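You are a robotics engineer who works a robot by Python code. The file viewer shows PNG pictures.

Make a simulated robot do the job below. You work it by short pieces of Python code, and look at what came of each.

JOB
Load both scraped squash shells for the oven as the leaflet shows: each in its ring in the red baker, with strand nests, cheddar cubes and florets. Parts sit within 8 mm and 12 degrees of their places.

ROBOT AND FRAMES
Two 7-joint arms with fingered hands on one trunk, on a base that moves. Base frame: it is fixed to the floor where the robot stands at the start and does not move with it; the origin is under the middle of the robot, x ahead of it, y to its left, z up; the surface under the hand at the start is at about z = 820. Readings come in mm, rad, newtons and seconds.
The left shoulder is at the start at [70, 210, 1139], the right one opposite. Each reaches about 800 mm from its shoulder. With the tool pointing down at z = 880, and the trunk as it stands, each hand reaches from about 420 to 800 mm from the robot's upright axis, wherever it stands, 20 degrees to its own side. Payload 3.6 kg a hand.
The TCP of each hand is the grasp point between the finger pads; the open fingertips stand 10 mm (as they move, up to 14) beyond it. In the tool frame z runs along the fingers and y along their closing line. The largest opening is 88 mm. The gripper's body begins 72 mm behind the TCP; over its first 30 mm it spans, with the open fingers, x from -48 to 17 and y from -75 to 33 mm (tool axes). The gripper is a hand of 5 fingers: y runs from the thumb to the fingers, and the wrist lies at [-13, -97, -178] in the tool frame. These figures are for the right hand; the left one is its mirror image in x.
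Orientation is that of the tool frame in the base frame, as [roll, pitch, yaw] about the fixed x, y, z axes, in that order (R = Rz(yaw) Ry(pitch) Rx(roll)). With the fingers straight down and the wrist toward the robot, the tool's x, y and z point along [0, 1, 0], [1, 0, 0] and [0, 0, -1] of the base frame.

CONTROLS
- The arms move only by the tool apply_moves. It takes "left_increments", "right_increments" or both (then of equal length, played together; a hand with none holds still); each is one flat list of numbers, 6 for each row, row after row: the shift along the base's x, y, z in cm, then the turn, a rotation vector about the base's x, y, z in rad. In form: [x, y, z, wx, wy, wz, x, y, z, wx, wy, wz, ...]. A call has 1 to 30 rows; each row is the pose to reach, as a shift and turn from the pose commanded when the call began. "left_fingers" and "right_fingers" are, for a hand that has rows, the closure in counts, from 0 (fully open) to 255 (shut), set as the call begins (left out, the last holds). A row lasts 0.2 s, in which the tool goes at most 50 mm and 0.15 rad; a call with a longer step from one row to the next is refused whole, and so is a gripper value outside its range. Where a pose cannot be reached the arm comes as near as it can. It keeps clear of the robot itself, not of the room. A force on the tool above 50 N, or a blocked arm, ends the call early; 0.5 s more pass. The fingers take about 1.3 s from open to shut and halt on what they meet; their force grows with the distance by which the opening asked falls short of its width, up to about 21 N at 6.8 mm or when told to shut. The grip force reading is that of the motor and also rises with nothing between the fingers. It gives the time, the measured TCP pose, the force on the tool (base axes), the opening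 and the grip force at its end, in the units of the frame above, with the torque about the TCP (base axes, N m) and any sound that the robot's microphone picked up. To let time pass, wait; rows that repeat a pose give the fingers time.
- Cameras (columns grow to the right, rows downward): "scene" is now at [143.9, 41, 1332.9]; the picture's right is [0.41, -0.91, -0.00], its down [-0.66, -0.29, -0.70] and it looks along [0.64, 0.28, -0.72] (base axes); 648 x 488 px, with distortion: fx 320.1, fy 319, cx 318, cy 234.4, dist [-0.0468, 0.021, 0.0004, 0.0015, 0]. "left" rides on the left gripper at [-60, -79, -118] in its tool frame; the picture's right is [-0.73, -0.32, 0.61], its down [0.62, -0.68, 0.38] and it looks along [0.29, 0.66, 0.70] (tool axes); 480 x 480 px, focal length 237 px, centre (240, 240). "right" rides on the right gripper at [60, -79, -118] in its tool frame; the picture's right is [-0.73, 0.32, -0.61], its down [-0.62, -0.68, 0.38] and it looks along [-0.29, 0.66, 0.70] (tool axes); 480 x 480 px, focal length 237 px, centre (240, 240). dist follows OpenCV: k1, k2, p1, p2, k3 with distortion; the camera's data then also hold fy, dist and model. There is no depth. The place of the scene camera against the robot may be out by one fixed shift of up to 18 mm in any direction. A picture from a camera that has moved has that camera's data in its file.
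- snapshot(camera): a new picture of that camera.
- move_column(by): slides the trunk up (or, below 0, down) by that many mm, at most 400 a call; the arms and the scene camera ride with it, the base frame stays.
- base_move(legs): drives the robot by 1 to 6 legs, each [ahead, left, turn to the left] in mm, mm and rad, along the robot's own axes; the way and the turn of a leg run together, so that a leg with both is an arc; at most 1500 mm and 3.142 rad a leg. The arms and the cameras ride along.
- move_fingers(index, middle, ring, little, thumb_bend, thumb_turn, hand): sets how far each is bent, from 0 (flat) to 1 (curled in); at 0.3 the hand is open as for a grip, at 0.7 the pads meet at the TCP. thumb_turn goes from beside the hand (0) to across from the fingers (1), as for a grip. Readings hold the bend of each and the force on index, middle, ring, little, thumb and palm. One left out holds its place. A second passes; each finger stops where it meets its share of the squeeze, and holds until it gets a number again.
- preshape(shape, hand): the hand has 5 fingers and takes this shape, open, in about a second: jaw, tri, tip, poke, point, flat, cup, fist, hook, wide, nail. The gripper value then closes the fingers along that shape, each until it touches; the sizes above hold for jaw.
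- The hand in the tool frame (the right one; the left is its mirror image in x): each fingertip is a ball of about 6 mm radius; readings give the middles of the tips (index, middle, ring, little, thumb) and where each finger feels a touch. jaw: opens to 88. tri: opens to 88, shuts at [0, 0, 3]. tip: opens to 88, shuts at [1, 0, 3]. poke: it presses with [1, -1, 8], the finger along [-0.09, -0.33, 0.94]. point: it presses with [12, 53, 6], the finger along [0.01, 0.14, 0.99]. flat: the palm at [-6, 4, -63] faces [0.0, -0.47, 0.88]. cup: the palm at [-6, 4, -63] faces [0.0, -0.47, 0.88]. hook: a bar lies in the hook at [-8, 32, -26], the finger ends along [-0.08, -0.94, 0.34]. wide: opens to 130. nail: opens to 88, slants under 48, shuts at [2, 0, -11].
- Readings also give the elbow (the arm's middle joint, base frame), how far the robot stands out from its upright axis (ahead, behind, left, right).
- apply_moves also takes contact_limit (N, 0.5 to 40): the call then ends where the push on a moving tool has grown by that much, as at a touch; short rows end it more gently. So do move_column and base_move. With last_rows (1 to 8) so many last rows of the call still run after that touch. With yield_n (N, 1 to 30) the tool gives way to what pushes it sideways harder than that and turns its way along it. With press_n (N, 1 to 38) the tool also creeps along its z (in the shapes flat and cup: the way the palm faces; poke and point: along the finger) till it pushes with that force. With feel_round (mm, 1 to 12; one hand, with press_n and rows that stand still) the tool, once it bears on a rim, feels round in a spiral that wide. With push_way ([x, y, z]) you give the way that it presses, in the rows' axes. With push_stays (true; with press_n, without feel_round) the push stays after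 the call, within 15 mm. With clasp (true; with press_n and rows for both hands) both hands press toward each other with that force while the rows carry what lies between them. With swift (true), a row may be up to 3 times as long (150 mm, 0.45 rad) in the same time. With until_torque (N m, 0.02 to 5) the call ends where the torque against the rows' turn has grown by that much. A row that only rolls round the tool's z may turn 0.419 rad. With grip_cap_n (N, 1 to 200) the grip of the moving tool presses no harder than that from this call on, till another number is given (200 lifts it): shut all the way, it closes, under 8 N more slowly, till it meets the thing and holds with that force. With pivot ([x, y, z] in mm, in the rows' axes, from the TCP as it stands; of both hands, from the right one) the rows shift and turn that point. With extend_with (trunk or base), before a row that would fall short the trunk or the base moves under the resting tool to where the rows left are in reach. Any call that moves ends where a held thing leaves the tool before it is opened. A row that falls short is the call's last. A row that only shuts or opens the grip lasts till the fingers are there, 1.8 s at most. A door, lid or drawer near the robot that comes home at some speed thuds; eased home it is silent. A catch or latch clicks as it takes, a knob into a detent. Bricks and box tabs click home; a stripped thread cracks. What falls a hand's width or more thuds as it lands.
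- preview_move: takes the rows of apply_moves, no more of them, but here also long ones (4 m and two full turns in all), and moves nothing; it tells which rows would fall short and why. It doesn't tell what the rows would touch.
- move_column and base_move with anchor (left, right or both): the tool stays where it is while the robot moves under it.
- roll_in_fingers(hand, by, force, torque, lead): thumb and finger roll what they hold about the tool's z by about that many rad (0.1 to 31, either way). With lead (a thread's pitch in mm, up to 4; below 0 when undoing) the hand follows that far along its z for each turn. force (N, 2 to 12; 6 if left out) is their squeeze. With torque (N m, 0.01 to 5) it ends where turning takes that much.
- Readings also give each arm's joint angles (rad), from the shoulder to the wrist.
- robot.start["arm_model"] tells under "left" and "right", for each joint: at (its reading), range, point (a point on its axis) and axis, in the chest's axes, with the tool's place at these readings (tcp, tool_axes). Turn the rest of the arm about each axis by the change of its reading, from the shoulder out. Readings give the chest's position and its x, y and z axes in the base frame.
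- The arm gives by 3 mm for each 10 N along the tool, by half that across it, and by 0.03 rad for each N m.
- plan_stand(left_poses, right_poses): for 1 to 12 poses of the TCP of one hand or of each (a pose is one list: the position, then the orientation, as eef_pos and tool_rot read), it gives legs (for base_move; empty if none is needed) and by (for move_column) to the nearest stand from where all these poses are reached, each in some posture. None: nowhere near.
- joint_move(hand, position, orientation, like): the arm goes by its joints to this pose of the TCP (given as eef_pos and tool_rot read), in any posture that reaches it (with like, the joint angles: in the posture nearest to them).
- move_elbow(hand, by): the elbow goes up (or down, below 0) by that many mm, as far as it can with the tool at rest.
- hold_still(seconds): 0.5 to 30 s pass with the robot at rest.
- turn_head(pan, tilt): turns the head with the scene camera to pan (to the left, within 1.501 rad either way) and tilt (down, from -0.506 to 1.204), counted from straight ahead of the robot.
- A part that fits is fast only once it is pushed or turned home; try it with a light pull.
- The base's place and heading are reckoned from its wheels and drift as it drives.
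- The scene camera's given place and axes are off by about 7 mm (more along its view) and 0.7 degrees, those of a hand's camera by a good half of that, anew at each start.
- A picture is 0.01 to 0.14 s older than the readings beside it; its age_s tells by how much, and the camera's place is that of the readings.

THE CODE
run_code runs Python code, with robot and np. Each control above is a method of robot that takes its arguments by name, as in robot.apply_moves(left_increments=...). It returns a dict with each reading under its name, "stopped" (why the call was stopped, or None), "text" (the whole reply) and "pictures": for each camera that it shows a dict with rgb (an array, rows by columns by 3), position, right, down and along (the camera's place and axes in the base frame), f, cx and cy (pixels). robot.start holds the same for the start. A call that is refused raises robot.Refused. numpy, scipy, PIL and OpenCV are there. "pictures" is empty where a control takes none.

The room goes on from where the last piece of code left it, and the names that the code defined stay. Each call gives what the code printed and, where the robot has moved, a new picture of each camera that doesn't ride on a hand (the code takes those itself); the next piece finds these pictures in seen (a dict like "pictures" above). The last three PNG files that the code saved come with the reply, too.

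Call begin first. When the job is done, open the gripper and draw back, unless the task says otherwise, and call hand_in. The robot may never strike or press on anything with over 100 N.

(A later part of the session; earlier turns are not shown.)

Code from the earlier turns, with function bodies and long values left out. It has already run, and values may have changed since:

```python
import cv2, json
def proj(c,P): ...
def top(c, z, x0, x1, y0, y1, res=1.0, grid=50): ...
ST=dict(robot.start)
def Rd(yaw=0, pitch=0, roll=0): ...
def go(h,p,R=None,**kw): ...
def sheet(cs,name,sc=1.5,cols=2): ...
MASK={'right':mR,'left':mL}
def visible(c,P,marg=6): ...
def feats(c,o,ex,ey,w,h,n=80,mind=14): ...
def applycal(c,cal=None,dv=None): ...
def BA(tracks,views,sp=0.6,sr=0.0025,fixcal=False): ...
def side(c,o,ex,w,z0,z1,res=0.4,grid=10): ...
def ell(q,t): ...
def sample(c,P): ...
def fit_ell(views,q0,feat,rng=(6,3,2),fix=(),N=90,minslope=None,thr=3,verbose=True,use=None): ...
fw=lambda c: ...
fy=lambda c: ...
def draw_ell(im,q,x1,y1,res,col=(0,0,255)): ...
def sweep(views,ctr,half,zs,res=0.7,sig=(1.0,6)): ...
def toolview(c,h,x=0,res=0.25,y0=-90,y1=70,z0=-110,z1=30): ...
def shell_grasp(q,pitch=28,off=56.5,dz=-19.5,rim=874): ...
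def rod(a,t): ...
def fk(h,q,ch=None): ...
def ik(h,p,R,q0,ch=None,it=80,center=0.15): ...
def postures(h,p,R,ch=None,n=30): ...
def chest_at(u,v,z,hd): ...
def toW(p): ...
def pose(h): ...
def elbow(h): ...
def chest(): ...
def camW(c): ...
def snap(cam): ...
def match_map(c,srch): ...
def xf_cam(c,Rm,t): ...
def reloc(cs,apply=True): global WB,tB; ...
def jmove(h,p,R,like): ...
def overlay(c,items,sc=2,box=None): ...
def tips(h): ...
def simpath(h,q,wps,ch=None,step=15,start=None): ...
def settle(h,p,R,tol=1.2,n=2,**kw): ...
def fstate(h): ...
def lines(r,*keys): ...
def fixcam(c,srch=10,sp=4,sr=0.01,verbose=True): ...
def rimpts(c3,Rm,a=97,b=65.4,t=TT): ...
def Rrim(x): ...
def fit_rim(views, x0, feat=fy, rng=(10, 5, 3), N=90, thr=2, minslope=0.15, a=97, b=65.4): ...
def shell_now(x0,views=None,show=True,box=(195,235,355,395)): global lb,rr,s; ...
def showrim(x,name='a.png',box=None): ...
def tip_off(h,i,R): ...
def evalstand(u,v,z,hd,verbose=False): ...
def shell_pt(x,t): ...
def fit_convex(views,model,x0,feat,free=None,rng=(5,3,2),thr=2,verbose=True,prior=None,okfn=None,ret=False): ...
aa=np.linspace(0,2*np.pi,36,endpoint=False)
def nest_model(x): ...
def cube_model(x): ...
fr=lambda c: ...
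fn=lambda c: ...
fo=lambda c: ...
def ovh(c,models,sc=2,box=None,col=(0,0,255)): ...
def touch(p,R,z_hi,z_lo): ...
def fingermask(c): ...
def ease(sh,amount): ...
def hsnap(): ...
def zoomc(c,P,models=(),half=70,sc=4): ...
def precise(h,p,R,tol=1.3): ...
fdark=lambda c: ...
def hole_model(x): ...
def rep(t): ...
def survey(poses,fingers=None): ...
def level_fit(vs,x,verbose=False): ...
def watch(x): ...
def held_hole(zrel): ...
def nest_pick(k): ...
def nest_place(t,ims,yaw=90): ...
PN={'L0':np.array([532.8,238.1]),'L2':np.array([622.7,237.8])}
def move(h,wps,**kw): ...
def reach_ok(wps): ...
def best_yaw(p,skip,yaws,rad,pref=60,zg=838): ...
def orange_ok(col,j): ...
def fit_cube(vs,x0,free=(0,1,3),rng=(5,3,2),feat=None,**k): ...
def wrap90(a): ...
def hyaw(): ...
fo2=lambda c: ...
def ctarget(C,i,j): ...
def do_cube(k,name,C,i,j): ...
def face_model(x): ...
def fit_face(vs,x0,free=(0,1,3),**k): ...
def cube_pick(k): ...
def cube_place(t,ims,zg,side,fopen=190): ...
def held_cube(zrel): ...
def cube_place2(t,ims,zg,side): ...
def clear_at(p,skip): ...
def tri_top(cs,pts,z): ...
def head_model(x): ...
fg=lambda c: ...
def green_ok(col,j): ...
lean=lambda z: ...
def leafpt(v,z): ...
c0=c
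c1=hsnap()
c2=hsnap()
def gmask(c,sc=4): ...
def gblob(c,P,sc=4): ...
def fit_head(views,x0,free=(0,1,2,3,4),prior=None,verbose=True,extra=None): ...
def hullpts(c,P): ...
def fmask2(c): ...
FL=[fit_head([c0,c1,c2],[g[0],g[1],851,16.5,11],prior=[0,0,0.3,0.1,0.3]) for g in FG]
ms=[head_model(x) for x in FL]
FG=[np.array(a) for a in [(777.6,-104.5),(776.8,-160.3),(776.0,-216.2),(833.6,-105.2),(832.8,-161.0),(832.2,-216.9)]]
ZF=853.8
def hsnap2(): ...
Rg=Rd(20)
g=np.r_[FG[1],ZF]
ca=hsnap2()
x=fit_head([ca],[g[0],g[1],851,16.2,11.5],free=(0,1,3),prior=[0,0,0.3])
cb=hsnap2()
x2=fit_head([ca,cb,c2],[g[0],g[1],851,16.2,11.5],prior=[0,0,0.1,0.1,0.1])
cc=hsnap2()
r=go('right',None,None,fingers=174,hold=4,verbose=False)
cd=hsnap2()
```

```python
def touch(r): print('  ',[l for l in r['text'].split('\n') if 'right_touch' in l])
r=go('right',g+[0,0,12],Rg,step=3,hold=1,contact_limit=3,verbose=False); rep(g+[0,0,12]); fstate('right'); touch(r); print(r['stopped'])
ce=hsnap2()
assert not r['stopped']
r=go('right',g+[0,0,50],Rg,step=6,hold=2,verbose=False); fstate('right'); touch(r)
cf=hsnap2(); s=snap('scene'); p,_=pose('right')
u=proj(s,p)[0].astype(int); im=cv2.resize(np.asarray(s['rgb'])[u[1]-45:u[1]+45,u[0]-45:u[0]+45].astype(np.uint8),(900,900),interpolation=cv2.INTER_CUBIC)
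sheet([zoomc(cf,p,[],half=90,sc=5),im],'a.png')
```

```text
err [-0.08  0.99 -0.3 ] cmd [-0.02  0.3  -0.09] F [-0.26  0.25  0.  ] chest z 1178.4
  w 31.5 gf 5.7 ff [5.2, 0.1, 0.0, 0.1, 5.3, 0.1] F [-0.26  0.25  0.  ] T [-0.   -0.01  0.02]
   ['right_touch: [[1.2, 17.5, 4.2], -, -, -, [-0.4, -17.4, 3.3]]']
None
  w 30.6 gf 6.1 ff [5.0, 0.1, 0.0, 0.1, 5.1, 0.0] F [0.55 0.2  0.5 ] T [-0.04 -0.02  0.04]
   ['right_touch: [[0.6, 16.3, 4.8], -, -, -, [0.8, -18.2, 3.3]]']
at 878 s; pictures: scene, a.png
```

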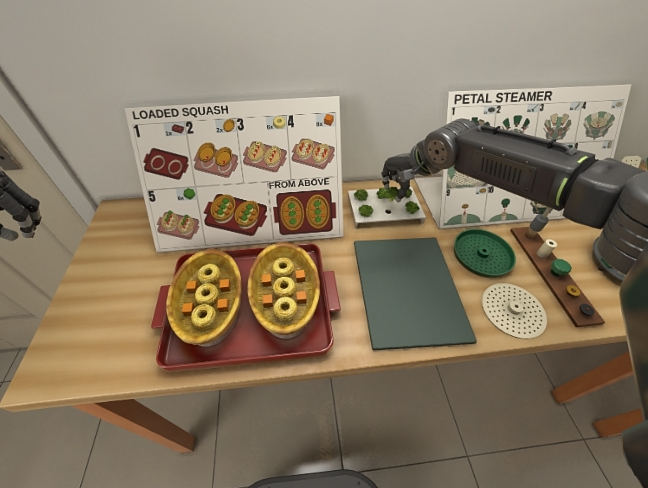

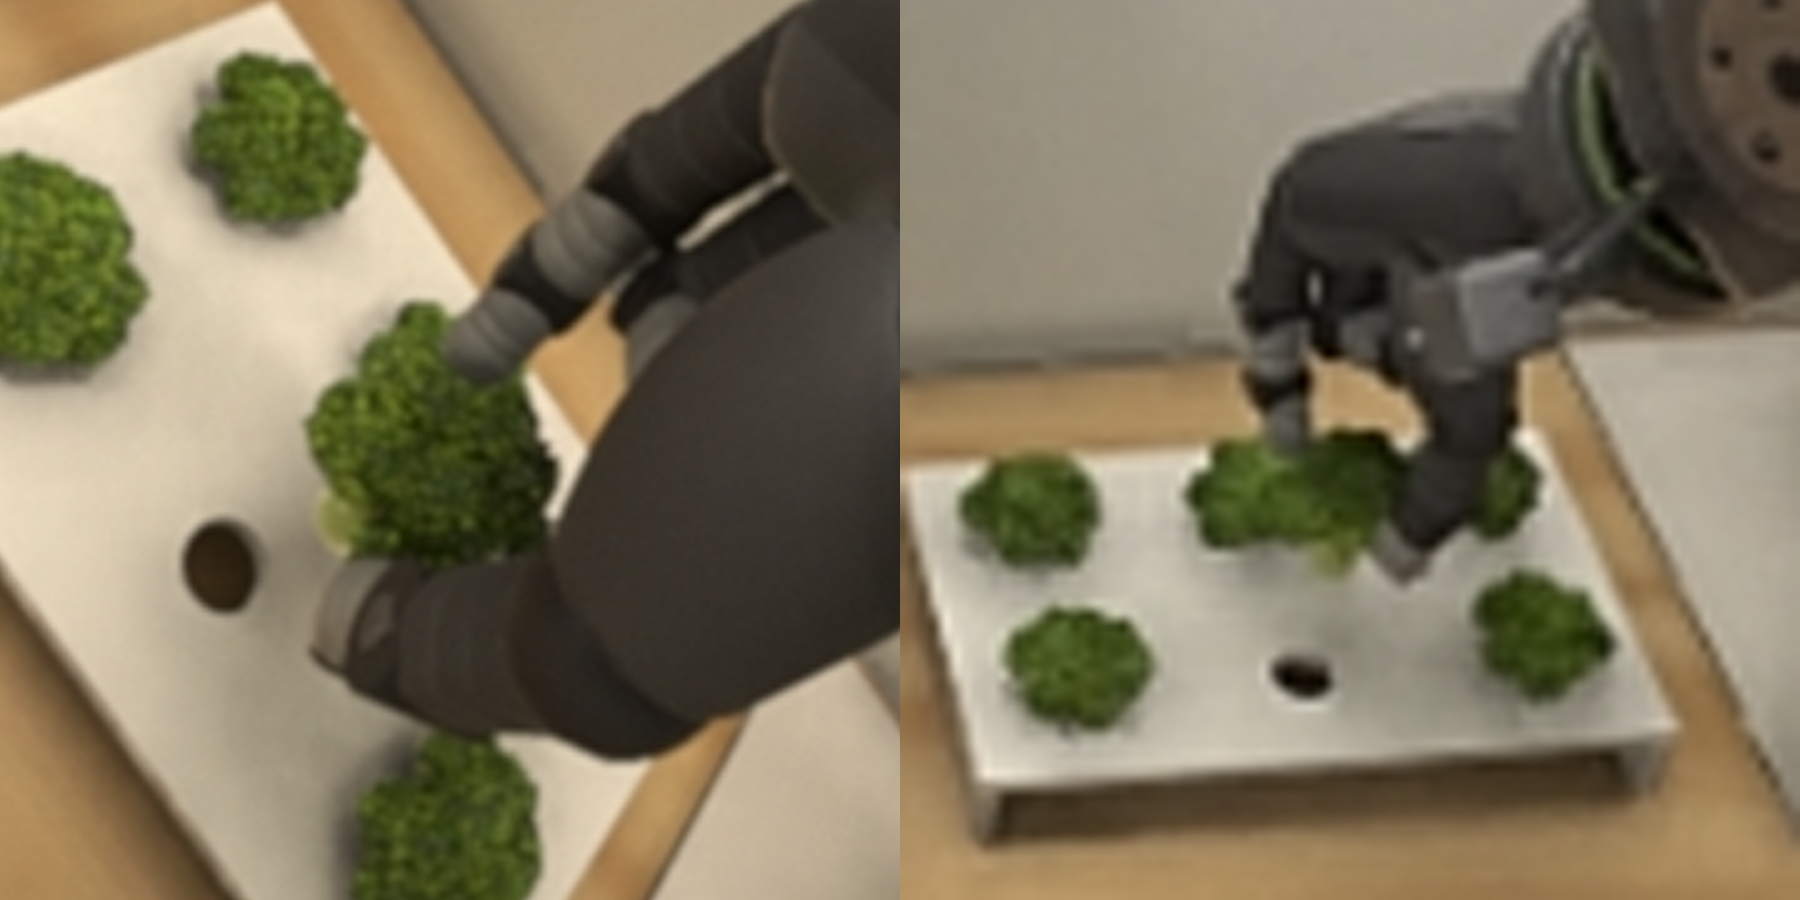

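```python
cf_=dict(cf); cf_['mask']=fmask2(cf)
xh=fit_convex([cf_],hole_model,[FG[1][0],FG[1][1],842,6.5],fdark,rng=(5,3,2),thr=2,free=(0,1,3)); print('rack hole',xh,'tcp',pose('right')[0])
def stem_model_t(o,L=19,r=5):
    p,R=pose('right'); P=[np.c_[o[0]+r*np.cos(aa),o[1]+r*np.sin(aa),0*aa+z] for z in (11,11+L)]
    return np.vstack(P)@R.T+p
im0=zoomc(cf,pose('right')[0]+[0,0,-25],[hole_model(xh),stem_model_t([0,0])],half=50,sc=9)
t=PN['L2']; Rp=Rd(65); p,_=pose('right')
wps=[([p[0],p[1],935],None),([700,-120,945],Rd(30)),([640,60,945],Rp),([t[0],t[1],940],Rp)]
assert reach_ok(wps+[([t[0],t[1],888],Rp)])
r=move('right',wps,step=25,hold=2,verbose=False); fstate('right'); touch(r); rep(np.r_[t,940])
c=hsnap2(); xn=fit_convex([c],hole_model,[t[0],t[1],875,7.3],fdark,rng=(4,2,2),thr=2,free=(0,1,3)); print('hole - PN',xn[:2]-t)
sheet([im0,zoomc(c,pose('right')[0]+[0,0,-25],[hole_model(xn),stem_model_t([0,0])],half=50,sc=9)],'a.png')
sheet([c],'b.png',sc=2,cols=1)
```

```text
[ 775.   -160.32  842.      6.48] [36] med 0.20
rack hole [ 775.   -160.32  842.      6.48] tcp [ 777.5  -159.98  904.2 ]
  w 31.0 gf 6.0 ff [5.0, 0.0, 0.0, 0.0, 5.1, 0.0] F [-0.43  0.9   0.8 ] T [ 0.03 -0.01  0.  ]
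   ['right_touch: [[0.5, 17.1, 3.7], -, -, -, [0.1, -16.9, 2.2]]']
   err [0.21 0.37 0.6 ] cmd [0.06 0.11 0.18] F [-0.43  0.9   0.8 ] chest z 1180.1
[623.2  239.69 875.     7.71] [34] med 0.25
hole - PN [0.37 1.49]
at 883 s; pictures: scene, a.png, b.png
```

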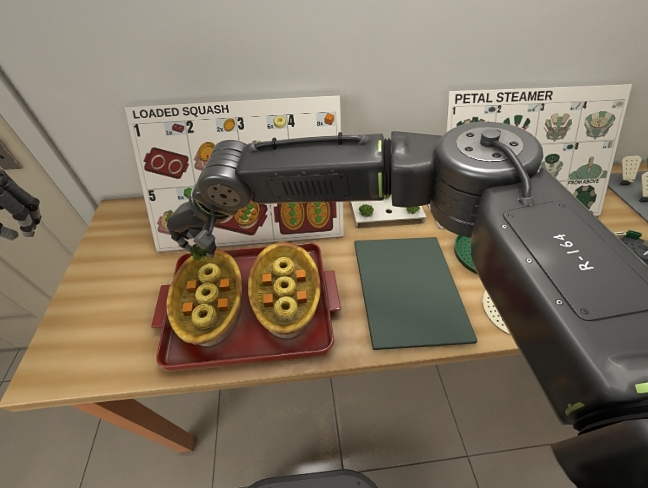

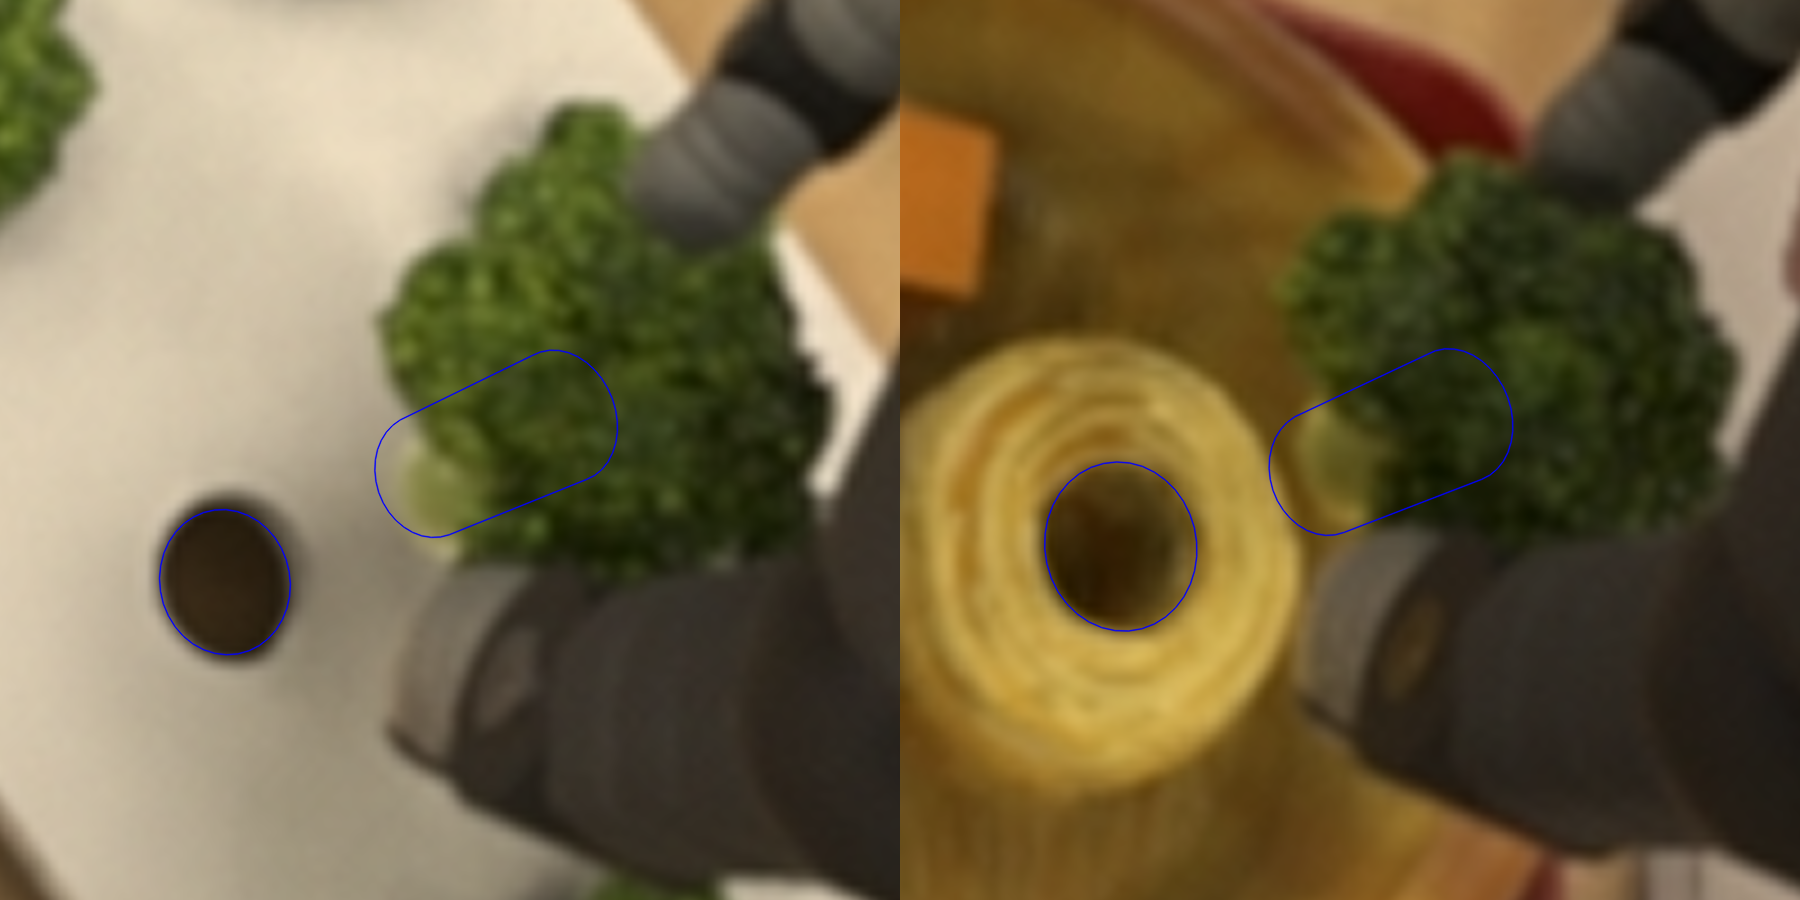

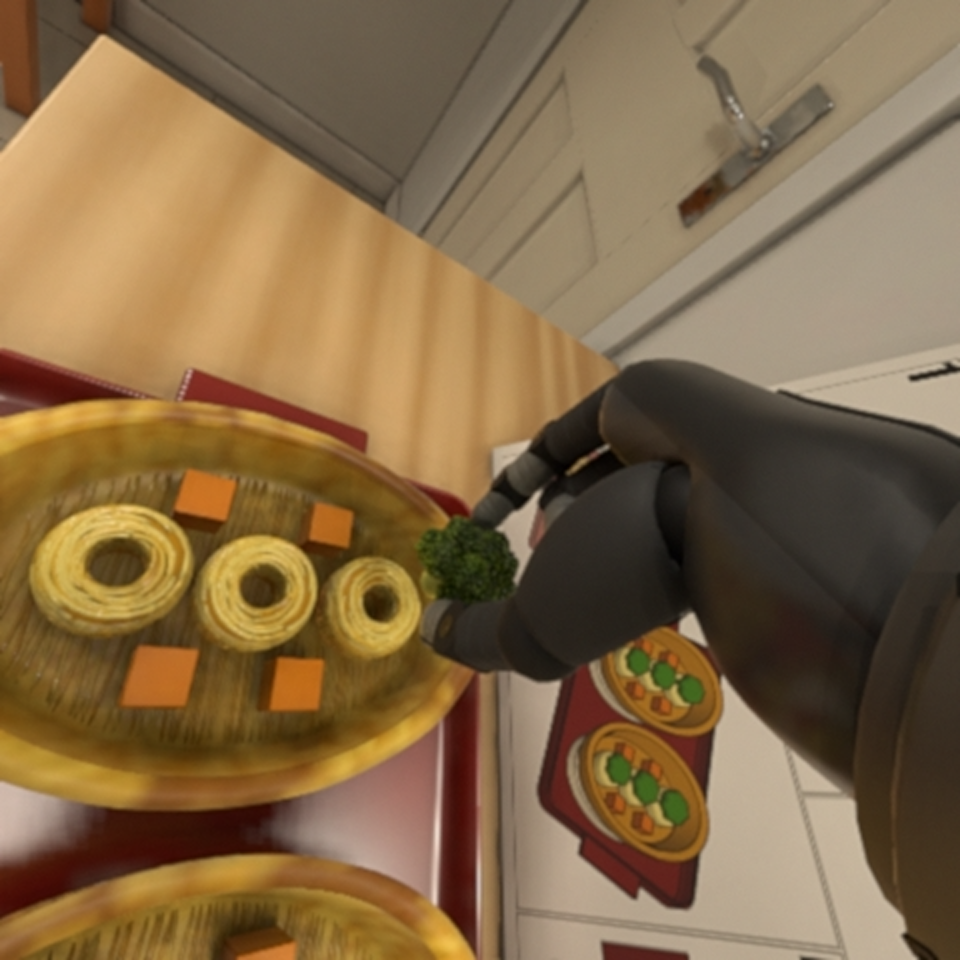

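```python
gp=np.r_[0.75*xn[:2]+0.25*t,0]
r=go('right',gp+[0,0,915],Rp,step=6,hold=2,contact_limit=2,verbose=False); rep(gp+[0,0,915]); assert not r['stopped']
c=hsnap2(); im1=zoomc(c,pose('right')[0]+[0,0,-25],[hole_model(xn),stem_model_t([0,0],16)],half=50,sc=9)
r=go('right',gp+[0,0,896],Rp,step=2,hold=1,contact_limit=1.5,verbose=False); rep(gp+[0,0,896]); print(r['stopped']); fstate('right'); touch(r)
c=hsnap2(); im2=zoomc(c,pose('right')[0]+[0,0,-25],[hole_model(xn),stem_model_t([0,0],16)],half=50,sc=9)
sheet([im1,im2],'a.png')
```

```text
err [-0.68 -0.22  0.4 ] cmd [-0.2  -0.07  0.12] F [ 0.25  0.26 -0.2 ] chest z 1180.1
   err [-1.95  0.54 -0.6 ] cmd [-0.59  0.16 -0.18] F [-0.08  0.63 -0.2 ] chest z 1180.1
None
  w 30.2 gf 6.1 ff [5.0, 0.0, 0.1, 0.0, 5.1, 0.1] F [-0.08  0.63 -0.2 ] T [ 0.03 -0.01  0.02]
   ['right_touch: [[1.0, 17.6, 4.5], -, -, -, [0.8, -16.4, 4.0]]']
at 888 s; pictures: scene, a.png
```

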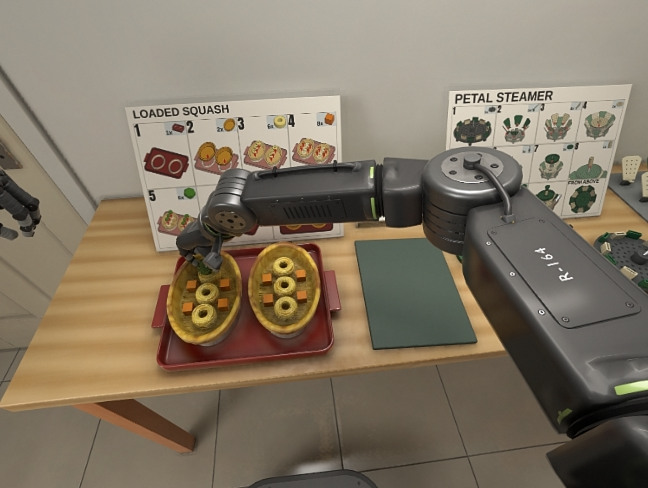

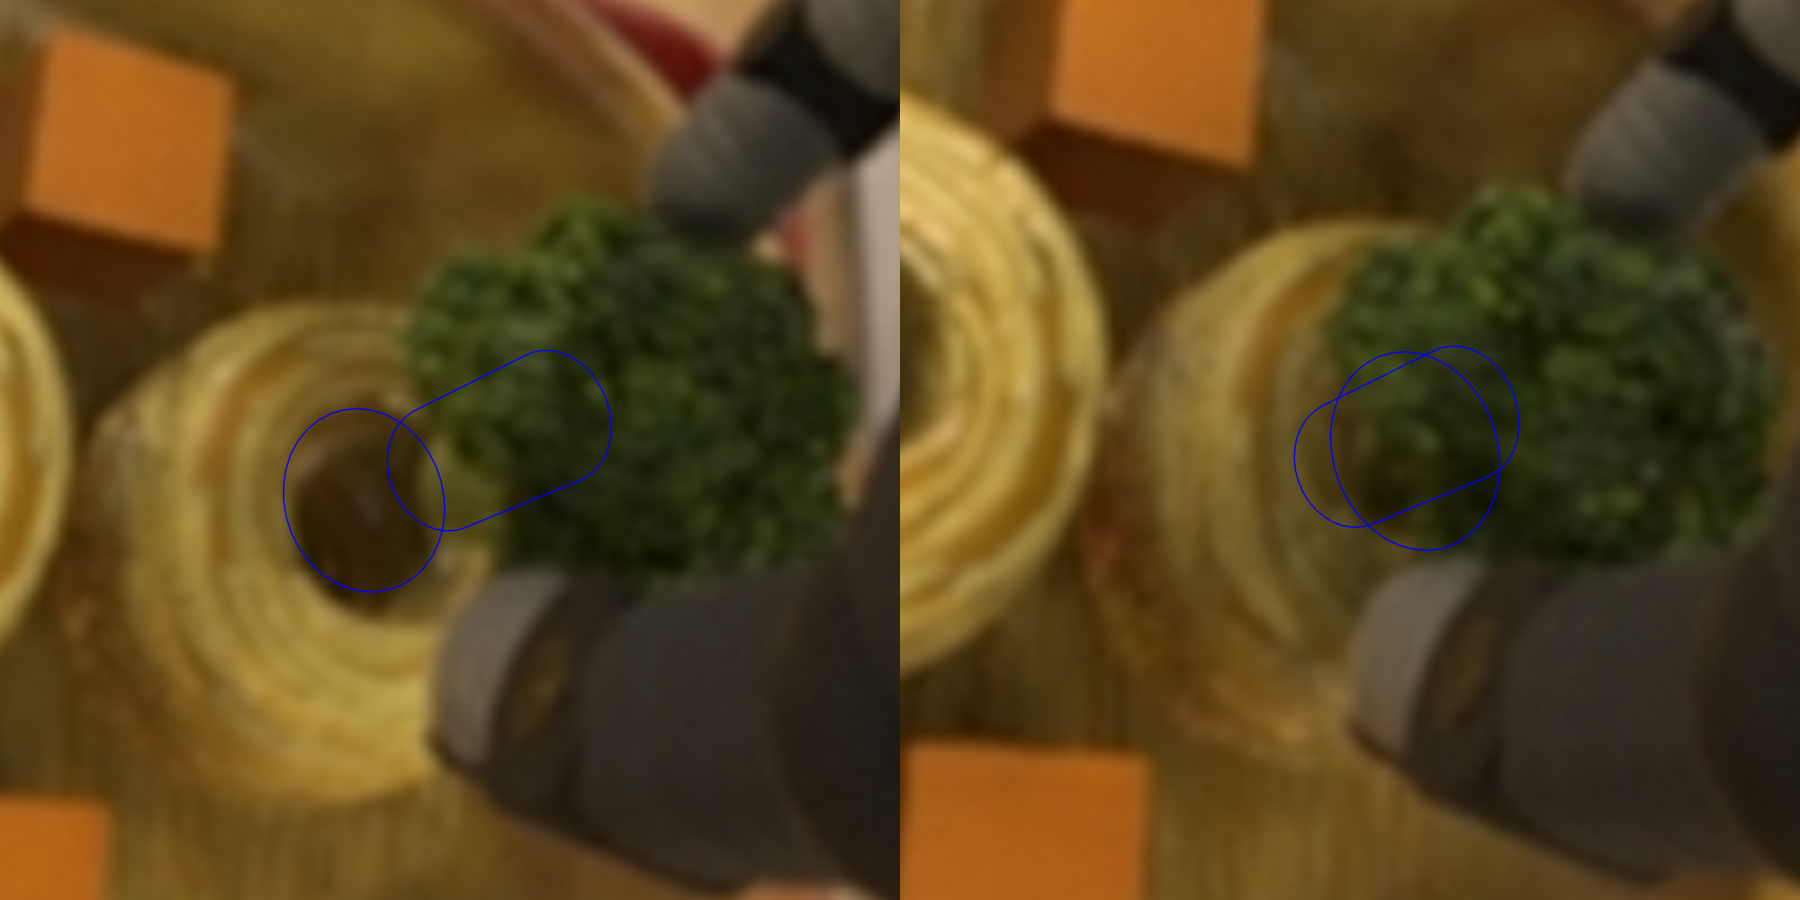

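```python
r=go('right',gp+[0.5,0,887],Rp,step=1,hold=1,contact_limit=1.5,verbose=False); rep(gp+[0,0,888.5]); print(r['stopped']); fstate('right'); touch(r)
c=hsnap2(); im2=zoomc(c,pose('right')[0]+[0,0,-15],[],half=70,sc=6)
sheet([im2],'a.png',cols=1); print(tips('right'))
```

```text
err [ 0.54 -1.28  1.4 ] cmd [0. 0. 0.] F [0.12 0.59 0.5 ] chest z 1180.1
stopped in row 10 (right hand): the force on the tool changed by as much as was asked; the commanded pose now lies on the row's line, as far along as the tool got
  w 30.9 gf 6.0 ff [5.6, 0.1, 0.0, 0.0, 5.5, 0.0] F [0.12 0.59 0.5 ] T [-0.    0.05  0.02]
   ['right_touch: [[1.1, 16.8, 3.6], -, -, -, [-0.1, -17.5, 3.1]]']
[[632.56 257.16 887.37]
 [628.04 233.35 938.71]
 [641.49 226.72 944.53]
 [649.77 219.84 949.04]
 [614.21 218.27 888.83]]
at 890 s; pictures: scene, a.png
```

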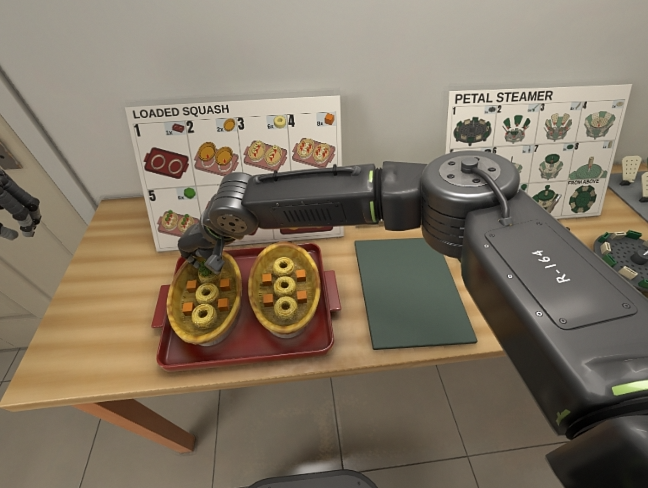

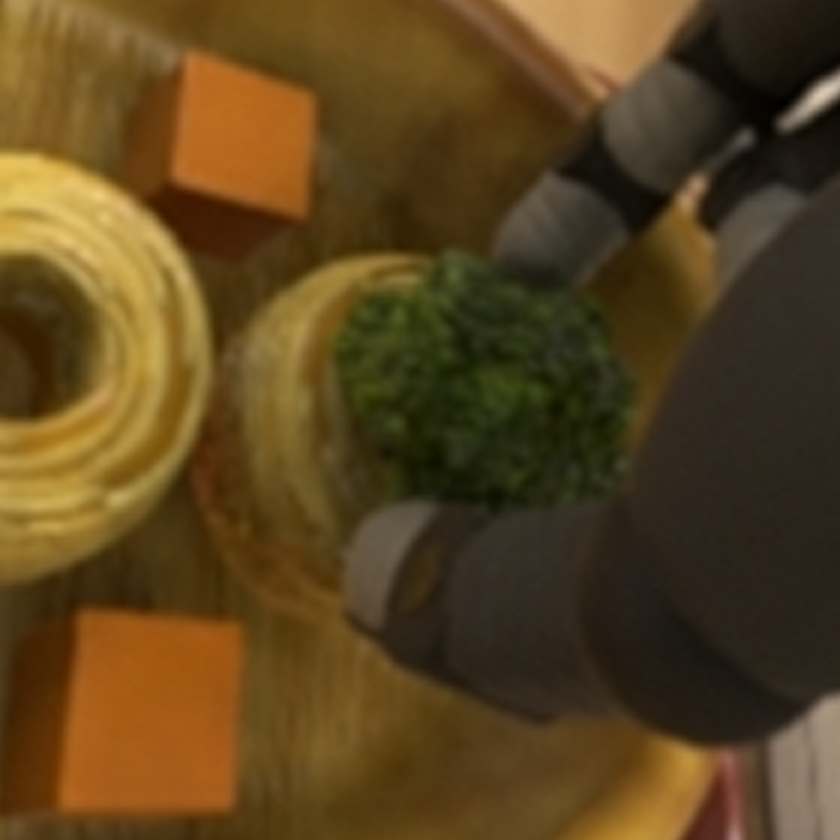

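```python
r=go('right',None,None,fingers=128,hold=3,verbose=False); fstate('right'); touch(r)
go('right',gp+[0,0,912],Rp,step=4,verbose=False); c3=hsnap2()
go('right',gp+[0,0,940],Rp,step=12,hold=2,verbose=False); c4=hsnap2()
x=fit_head([c4],[t[0],t[1],887,16.2,11.5],free=(0,1,3),prior=[0,0,0.3]); print('err',x[:2]-t)
sheet([zoomc(c3,x[:3],[],half=70,sc=6),zoomc(c4,x[:3],[head_model(x)],half=70,sc=6)],'a.png')
PF={'L2':x}
```

```text
w 43.2 gf 0.1 ff [0.1, 0.0, 0.0, 0.0, 0.1, 0.0] F [0.41 0.02 0.  ] T [ 0.01 -0.    0.  ]
   []
[623.04 237.59 887.    16.41  11.5 ] [45] med 0.60
err [ 0.22 -0.61]
at 895 s; pictures: scene, a.png
```

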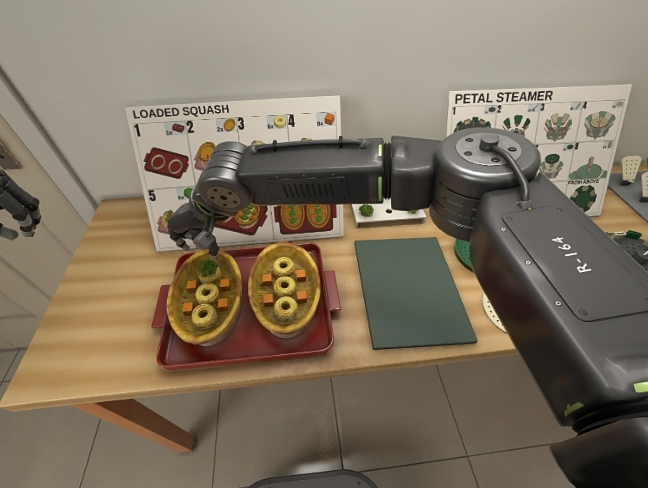

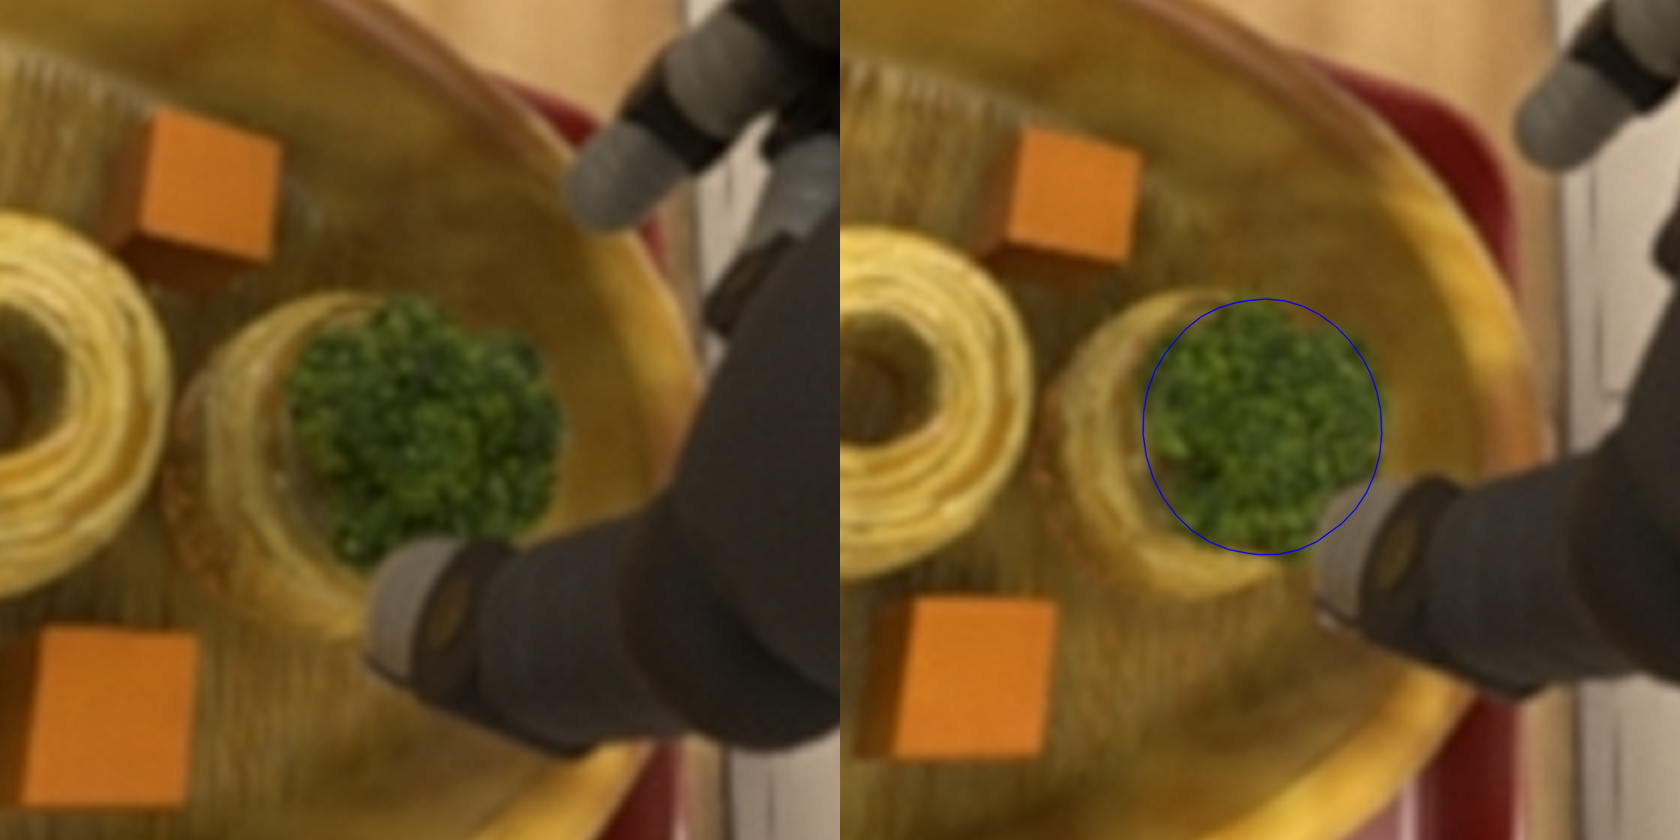

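```python
ZT=945
def fl_pick(k,yaw):
    Rg=Rd(yaw); g=np.r_[FG[k],ZF]; p,_=pose('right')
    wps=[([p[0],p[1],ZT],None),([640,min(60,p[1]),ZT],Rd(65)),([700,-120,ZT],Rd(max(yaw,10))),([g[0],g[1],925],Rg),(g+[0,0,30],Rg)]
    assert reach_ok(wps+[(g,Rg)]),'reach'
    move('right',wps[:3],step=35,fingers=120,verbose=False); move('right',wps[3:],step=18,hold=3,verbose=False)
    ca=hsnap2(); x=fit_head([ca],[g[0],g[1],851,16.2,11.5],free=(0,1,3),prior=[0,0,0.3]); ims=[zoomc(ca,g,[head_model(x)],half=70,sc=4)]; sheet(ims,'a.png',cols=1)
    assert np.linalg.norm(x[:2]-g[:2])<3.5,'floret not where expected'
    g[:2]=0.5*(g[:2]+x[:2])
    r=go('right',g,Rg,step=4,hold=2,contact_limit=2,verbose=False); rep(g); assert not r['stopped'],'touch on descent'
    e=pose('right')[0]-g
    if np.abs(e).max()>1.6: go('right',g,Rg,step=2,hold=2,verbose=False); rep(g)
    r=go('right',None,None,fingers=158,hold=3,verbose=False); fstate('right')
    r=go('right',None,None,fingers=174,hold=3,verbose=False); fstate('right'); touch(r); z0=pose('right')[0][2]
    assert ST['right_gripper_width']>28 and max(ST['right_finger forces'])>2
    r=go('right',g+[0,0,15],Rg,step=3,contact_limit=3,verbose=False); assert not r['stopped'],'stuck'
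    r=go('right',g+[0,0,45],Rg,step=6,hold=2,verbose=False); fstate('right'); touch(r)
    c=hsnap2(); ims.append(zoomc(c,pose('right')[0]+[0,0,-15],[stem_model_t([0,0],16)],half=70,sc=4)); sheet(ims,'a.png',cols=2)
    assert max(ST['right_finger forces'])>2
    return ims,z0
def fl_carry(name,ims,yaw=65):
    t=PN[name]; Rp=Rd(yaw); p,_=pose('right')
    wps=[([p[0],p[1],935],None),([700,-120,ZT],Rd(30)),([640,40,ZT],Rp),([t[0],t[1],ZT],Rp),([t[0],t[1],940],Rp)]
    assert reach_ok(wps+[([t[0],t[1],888],Rp)]),'reach'
    move('right',wps[:2],step=20,verbose=False)
    r=move('right',wps[2:],step=25,hold=2,verbose=False); fstate('right'); touch(r)
    c=hsnap2(); xn=fit_convex([c],hole_model,[t[0],t[1],875,7.3],fdark,rng=(4,2,2),thr=2,free=(0,1,3)); print('hole - PN',xn[:2]-t)
    ims.append(zoomc(c,pose('right')[0]+[0,0,-25],[hole_model(xn),stem_model_t([0,0],16)],half=70,sc=4)); sheet(ims,'a.png',cols=3)
    assert np.linalg.norm(xn[:2]-t)<3.5 and 6<xn[3]<9
    return np.r_[0.65*xn[:2]+0.35*t,0],Rp
def fl_drop(name,gp,Rp,z0,ims):
    t=PN[name]; zt=z0+36.5
    r=go('right',gp+[0,0,912],Rp,step=6,hold=2,contact_limit=2,verbose=False); rep(gp+[0,0,912]); assert not r['stopped'],'early touch'
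    r=go('right',gp+[0,0,zt+5],Rp,step=2,hold=1,contact_limit=1.5,verbose=False); rep(gp+[0,0,zt+5]); assert not r['stopped'],'early touch 2'
    r=go('right',gp+[0,0,zt-2.5],Rp,step=1,hold=1,contact_limit=1.5,verbose=False); rep(gp+[0,0,zt]); print('   touched' if r['stopped'] else '   no touch')
    assert pose('right')[0][2]<zt+2.5
    r=go('right',None,None,fingers=128,hold=3,verbose=False); fstate('right')
    go('right',gp+[0,0,912],Rp,step=4,verbose=False); c3=hsnap2()
    go('right',gp+[0,0,ZT],Rp,step=12,hold=2,verbose=False); c4=hsnap2()
    x=fit_head([c4],[t[0],t[1],887,16.2,11.5],free=(0,1,3),prior=[0,0,0.3]); print('err',x[:2]-t); PF[name]=x
    ims+= [zoomc(c3,x[:3],[],half=70,sc=4),zoomc(c4,x[:3],[head_model(x)],half=70,sc=4)]; sheet(ims,'a.png',cols=3)
ims,z0=fl_pick(0,20)
gp,Rp=fl_carry('L1',ims)
```

```text
[ 775.76 -104.11  851.     16.82   11.5 ] [42] med 0.60
   err [-0.61 -0.53 -0.  ] cmd [-0.18 -0.16  0.  ] F [ 0.59 -0.12 -0.3 ] chest z 1182.4
  w 32.2 gf 0.6 ff [0.8, 0.1, 0.0, 0.0, 0.8, 0.0] F [-0.24  0.35  1.3 ] T [0.02 0.02 0.01]
  w 31.1 gf 5.7 ff [5.6, 0.0, 0.1, 0.0, 5.3, 0.1] F [ 0.1  -0.02 -0.2 ] T [-0.03 -0.03  0.03]
   ['right_touch: [[0.4, 17.2, 4.3], -, -, -, [0.2, -18.2, 3.2]]']
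  w 30.9 gf 5.7 ff [5.1, 0.0, 0.0, 0.0, 5.1, 0.0] F [ 0.73 -0.45  0.4 ] T [ 0.01  0.02 -0.05]
   ['right_touch: [[1.1, 16.9, 3.5], -, -, -, [-0.3, -17.6, 3.1]]']
  w 30.7 gf 5.8 ff [5.0, 0.1, 0.1, 0.1, 4.9, 0.0] F [ 1.22 -0.04 -0.7 ] T [ 0.01  0.01 -0.01]
   ['right_touch: [[0.9, 17.1, 4.3], -, -, -, [0.3, -18.2, 3.2]]']
[576.16 238.78 875.     7.35] [36] med 0.21
hole - PN [-0.82  0.73]
at 915 s; pictures: scene, a.png
```

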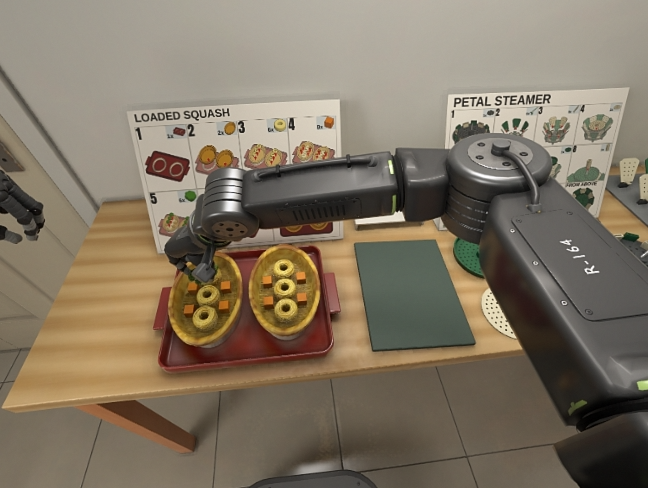

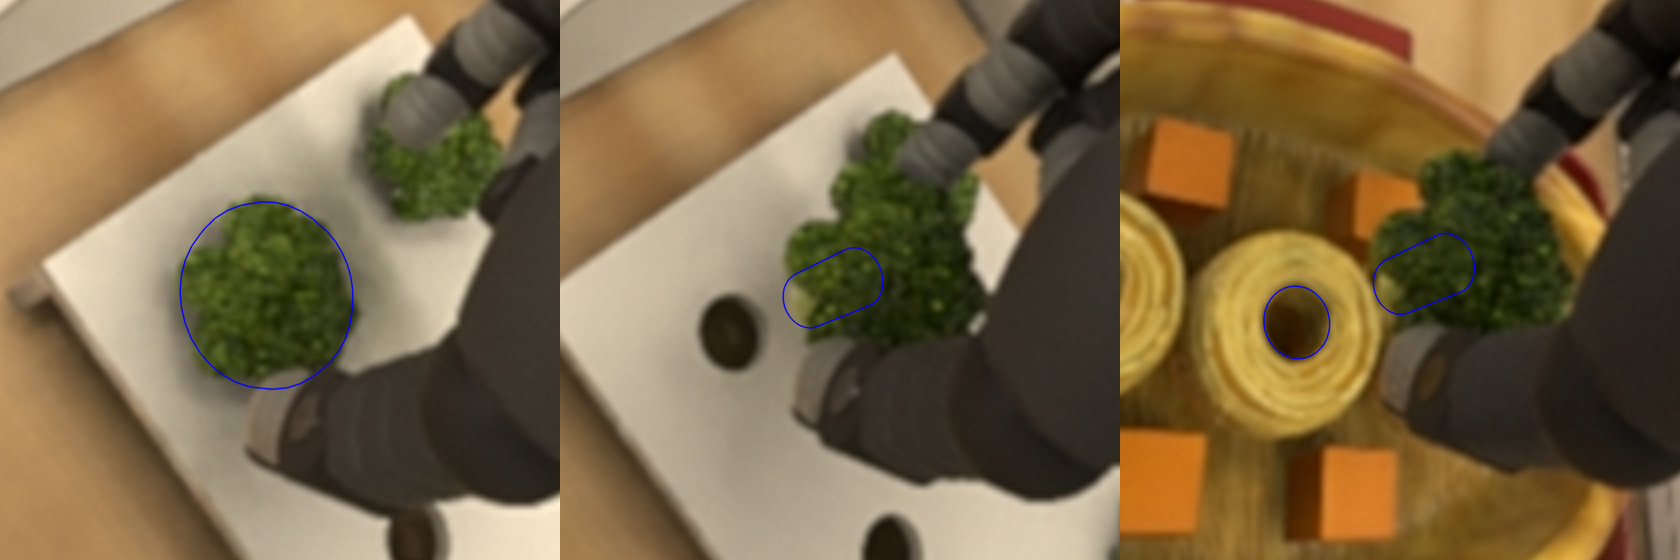

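```python
fl_drop('L1',gp,Rp,z0,ims)
```

```text
err [ 0.5  -1.46 -0.8 ] cmd [ 0.15 -0.44 -0.24] F [-0.31 -1.06  0.  ] chest z 1187.3
   err [ 0.54  0.27 -0.3 ] cmd [ 0.16  0.08 -0.09] F [-0.02 -0.61  0.3 ] chest z 1187.2
   err [ 0.95  0.29 -2.  ] cmd [0. 0. 0.] F [-0.26  0.25  1.2 ] chest z 1187.2
   touched
  w 43.1 gf 0.1 ff [0.0, 0.1, 0.0, 0.0, 0.0, 0.0] F [0.25 0.26 0.  ] T [ 0.03 -0.02  0.03]
[576.27 239.92 887.    16.69  11.5 ] [43] med 0.57
err [-0.72  1.87]
at 926 s; pictures: scene, a.png
```

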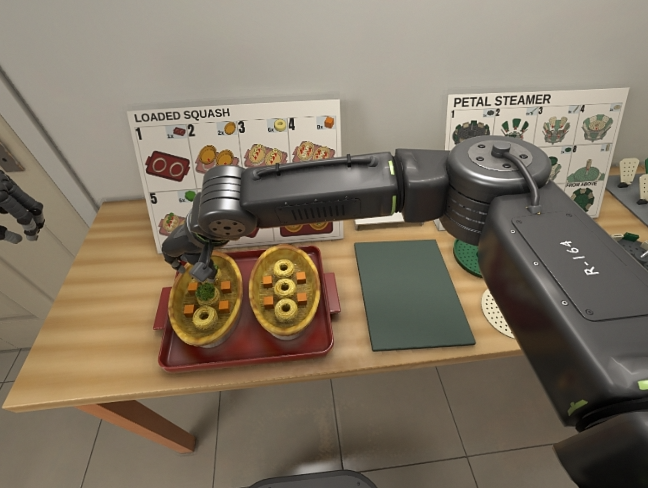

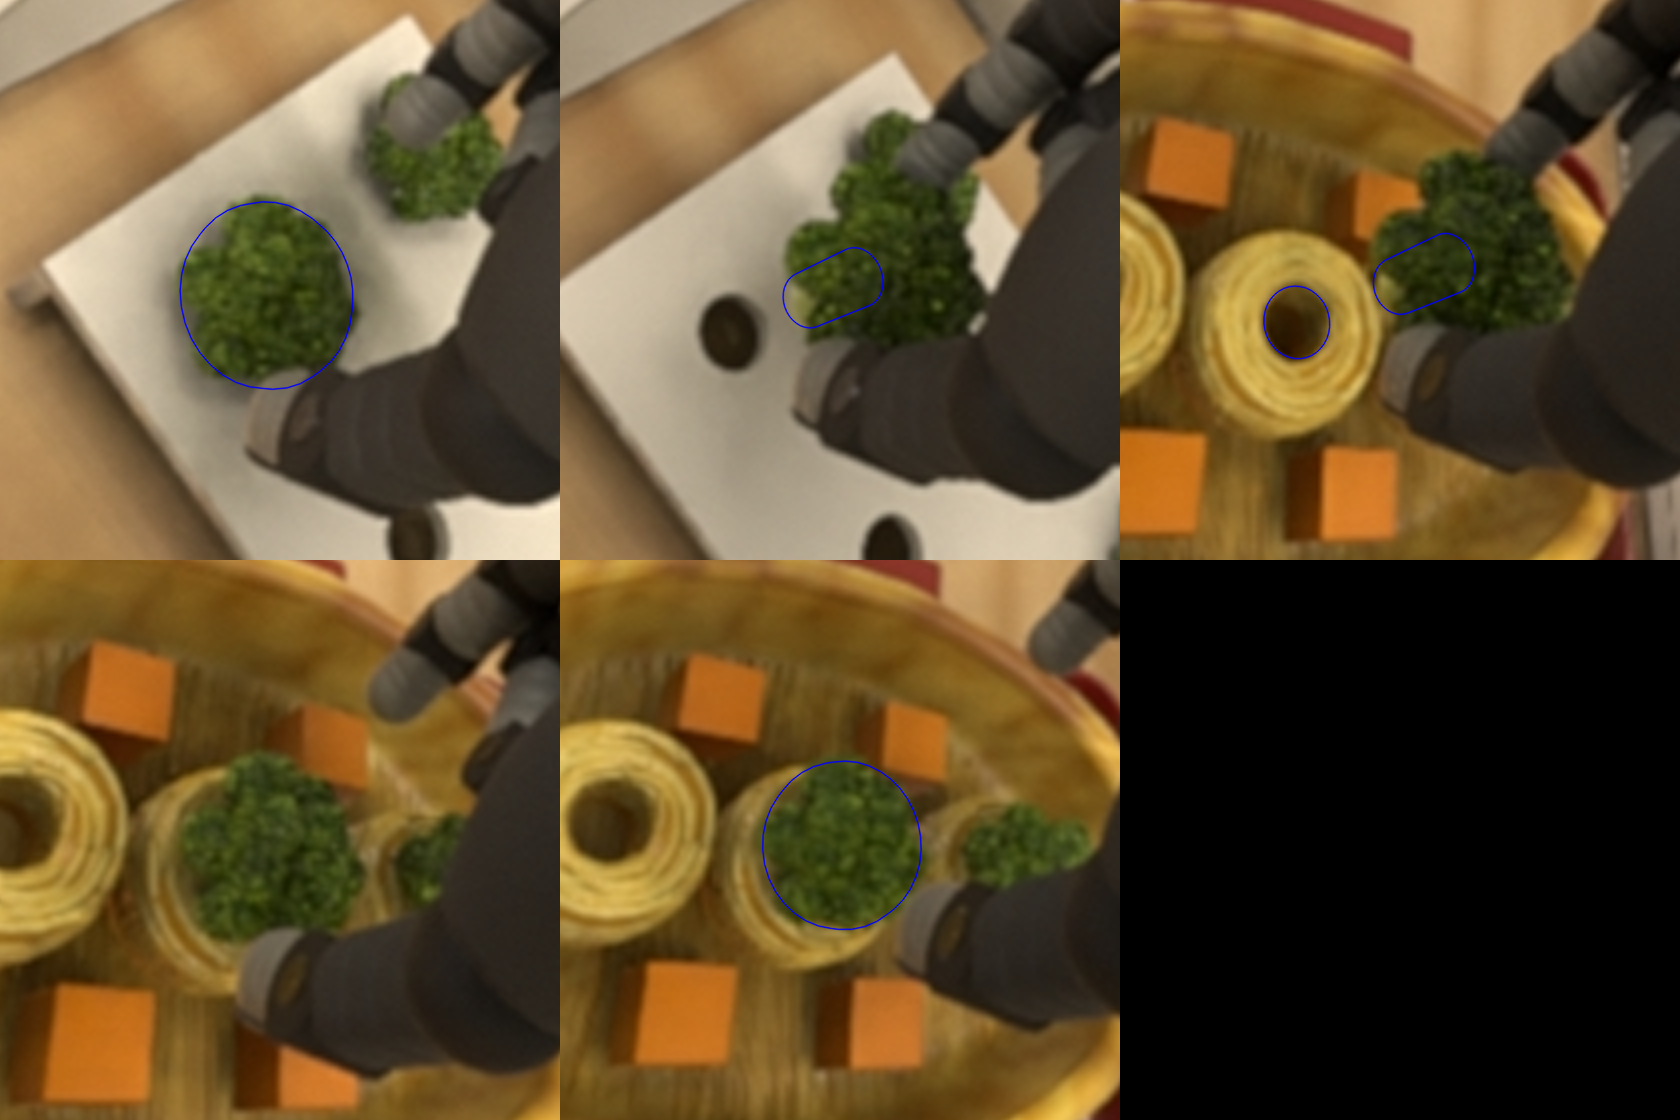

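```python
ims,z0=fl_pick(2,15)
gp,Rp=fl_carry('L0',ims)
```

```text
[ 774.21 -215.57  851.     16.22   11.5 ] [41] med 0.68
   err [-0.56  1.23 -0.4 ] cmd [-0.17  0.37 -0.12] F [ 0.29 -0.57  0.6 ] chest z 1185.6
  w 33.0 gf 0.0 ff [0.1, 0.0, 0.0, 0.0, 0.2, 0.0] F [-0.12 -0.59  0.  ] T [ 0.    0.02 -0.01]
  w 29.9 gf 5.9 ff [5.3, 0.0, 0.1, 0.1, 5.1, 0.1] F [ 0.43 -0.39  0.9 ] T [ 0.02 -0.02  0.  ]
   ['right_touch: [[0.3, 17.7, 4.1], -, -, -, [0.1, -16.1, 4.1]]']
  w 30.4 gf 5.5 ff [5.0, 0.0, 0.0, 0.1, 4.9, 0.0] F [-0.35  0.27  0.  ] T [0. 0. 0.]
   ['right_touch: [[0.3, 17.5, 4.3], -, -, -, [-0.6, -16.0, 2.6]]']
  w 30.1 gf 5.9 ff [4.7, 0.1, 0.0, 0.1, 4.8, 0.1] F [ 0.35 -0.78  0.2 ] T [-0.01  0.   -0.03]
   ['right_touch: [[0.1, 19.1, 4.2], -, -, -, [0.1, -16.1, 3.2]]']
[533.43 240.52 875.     7.23] [36] med 0.16
hole - PN [-0.26  1.54]
at 948 s; pictures: scene, a.png
```

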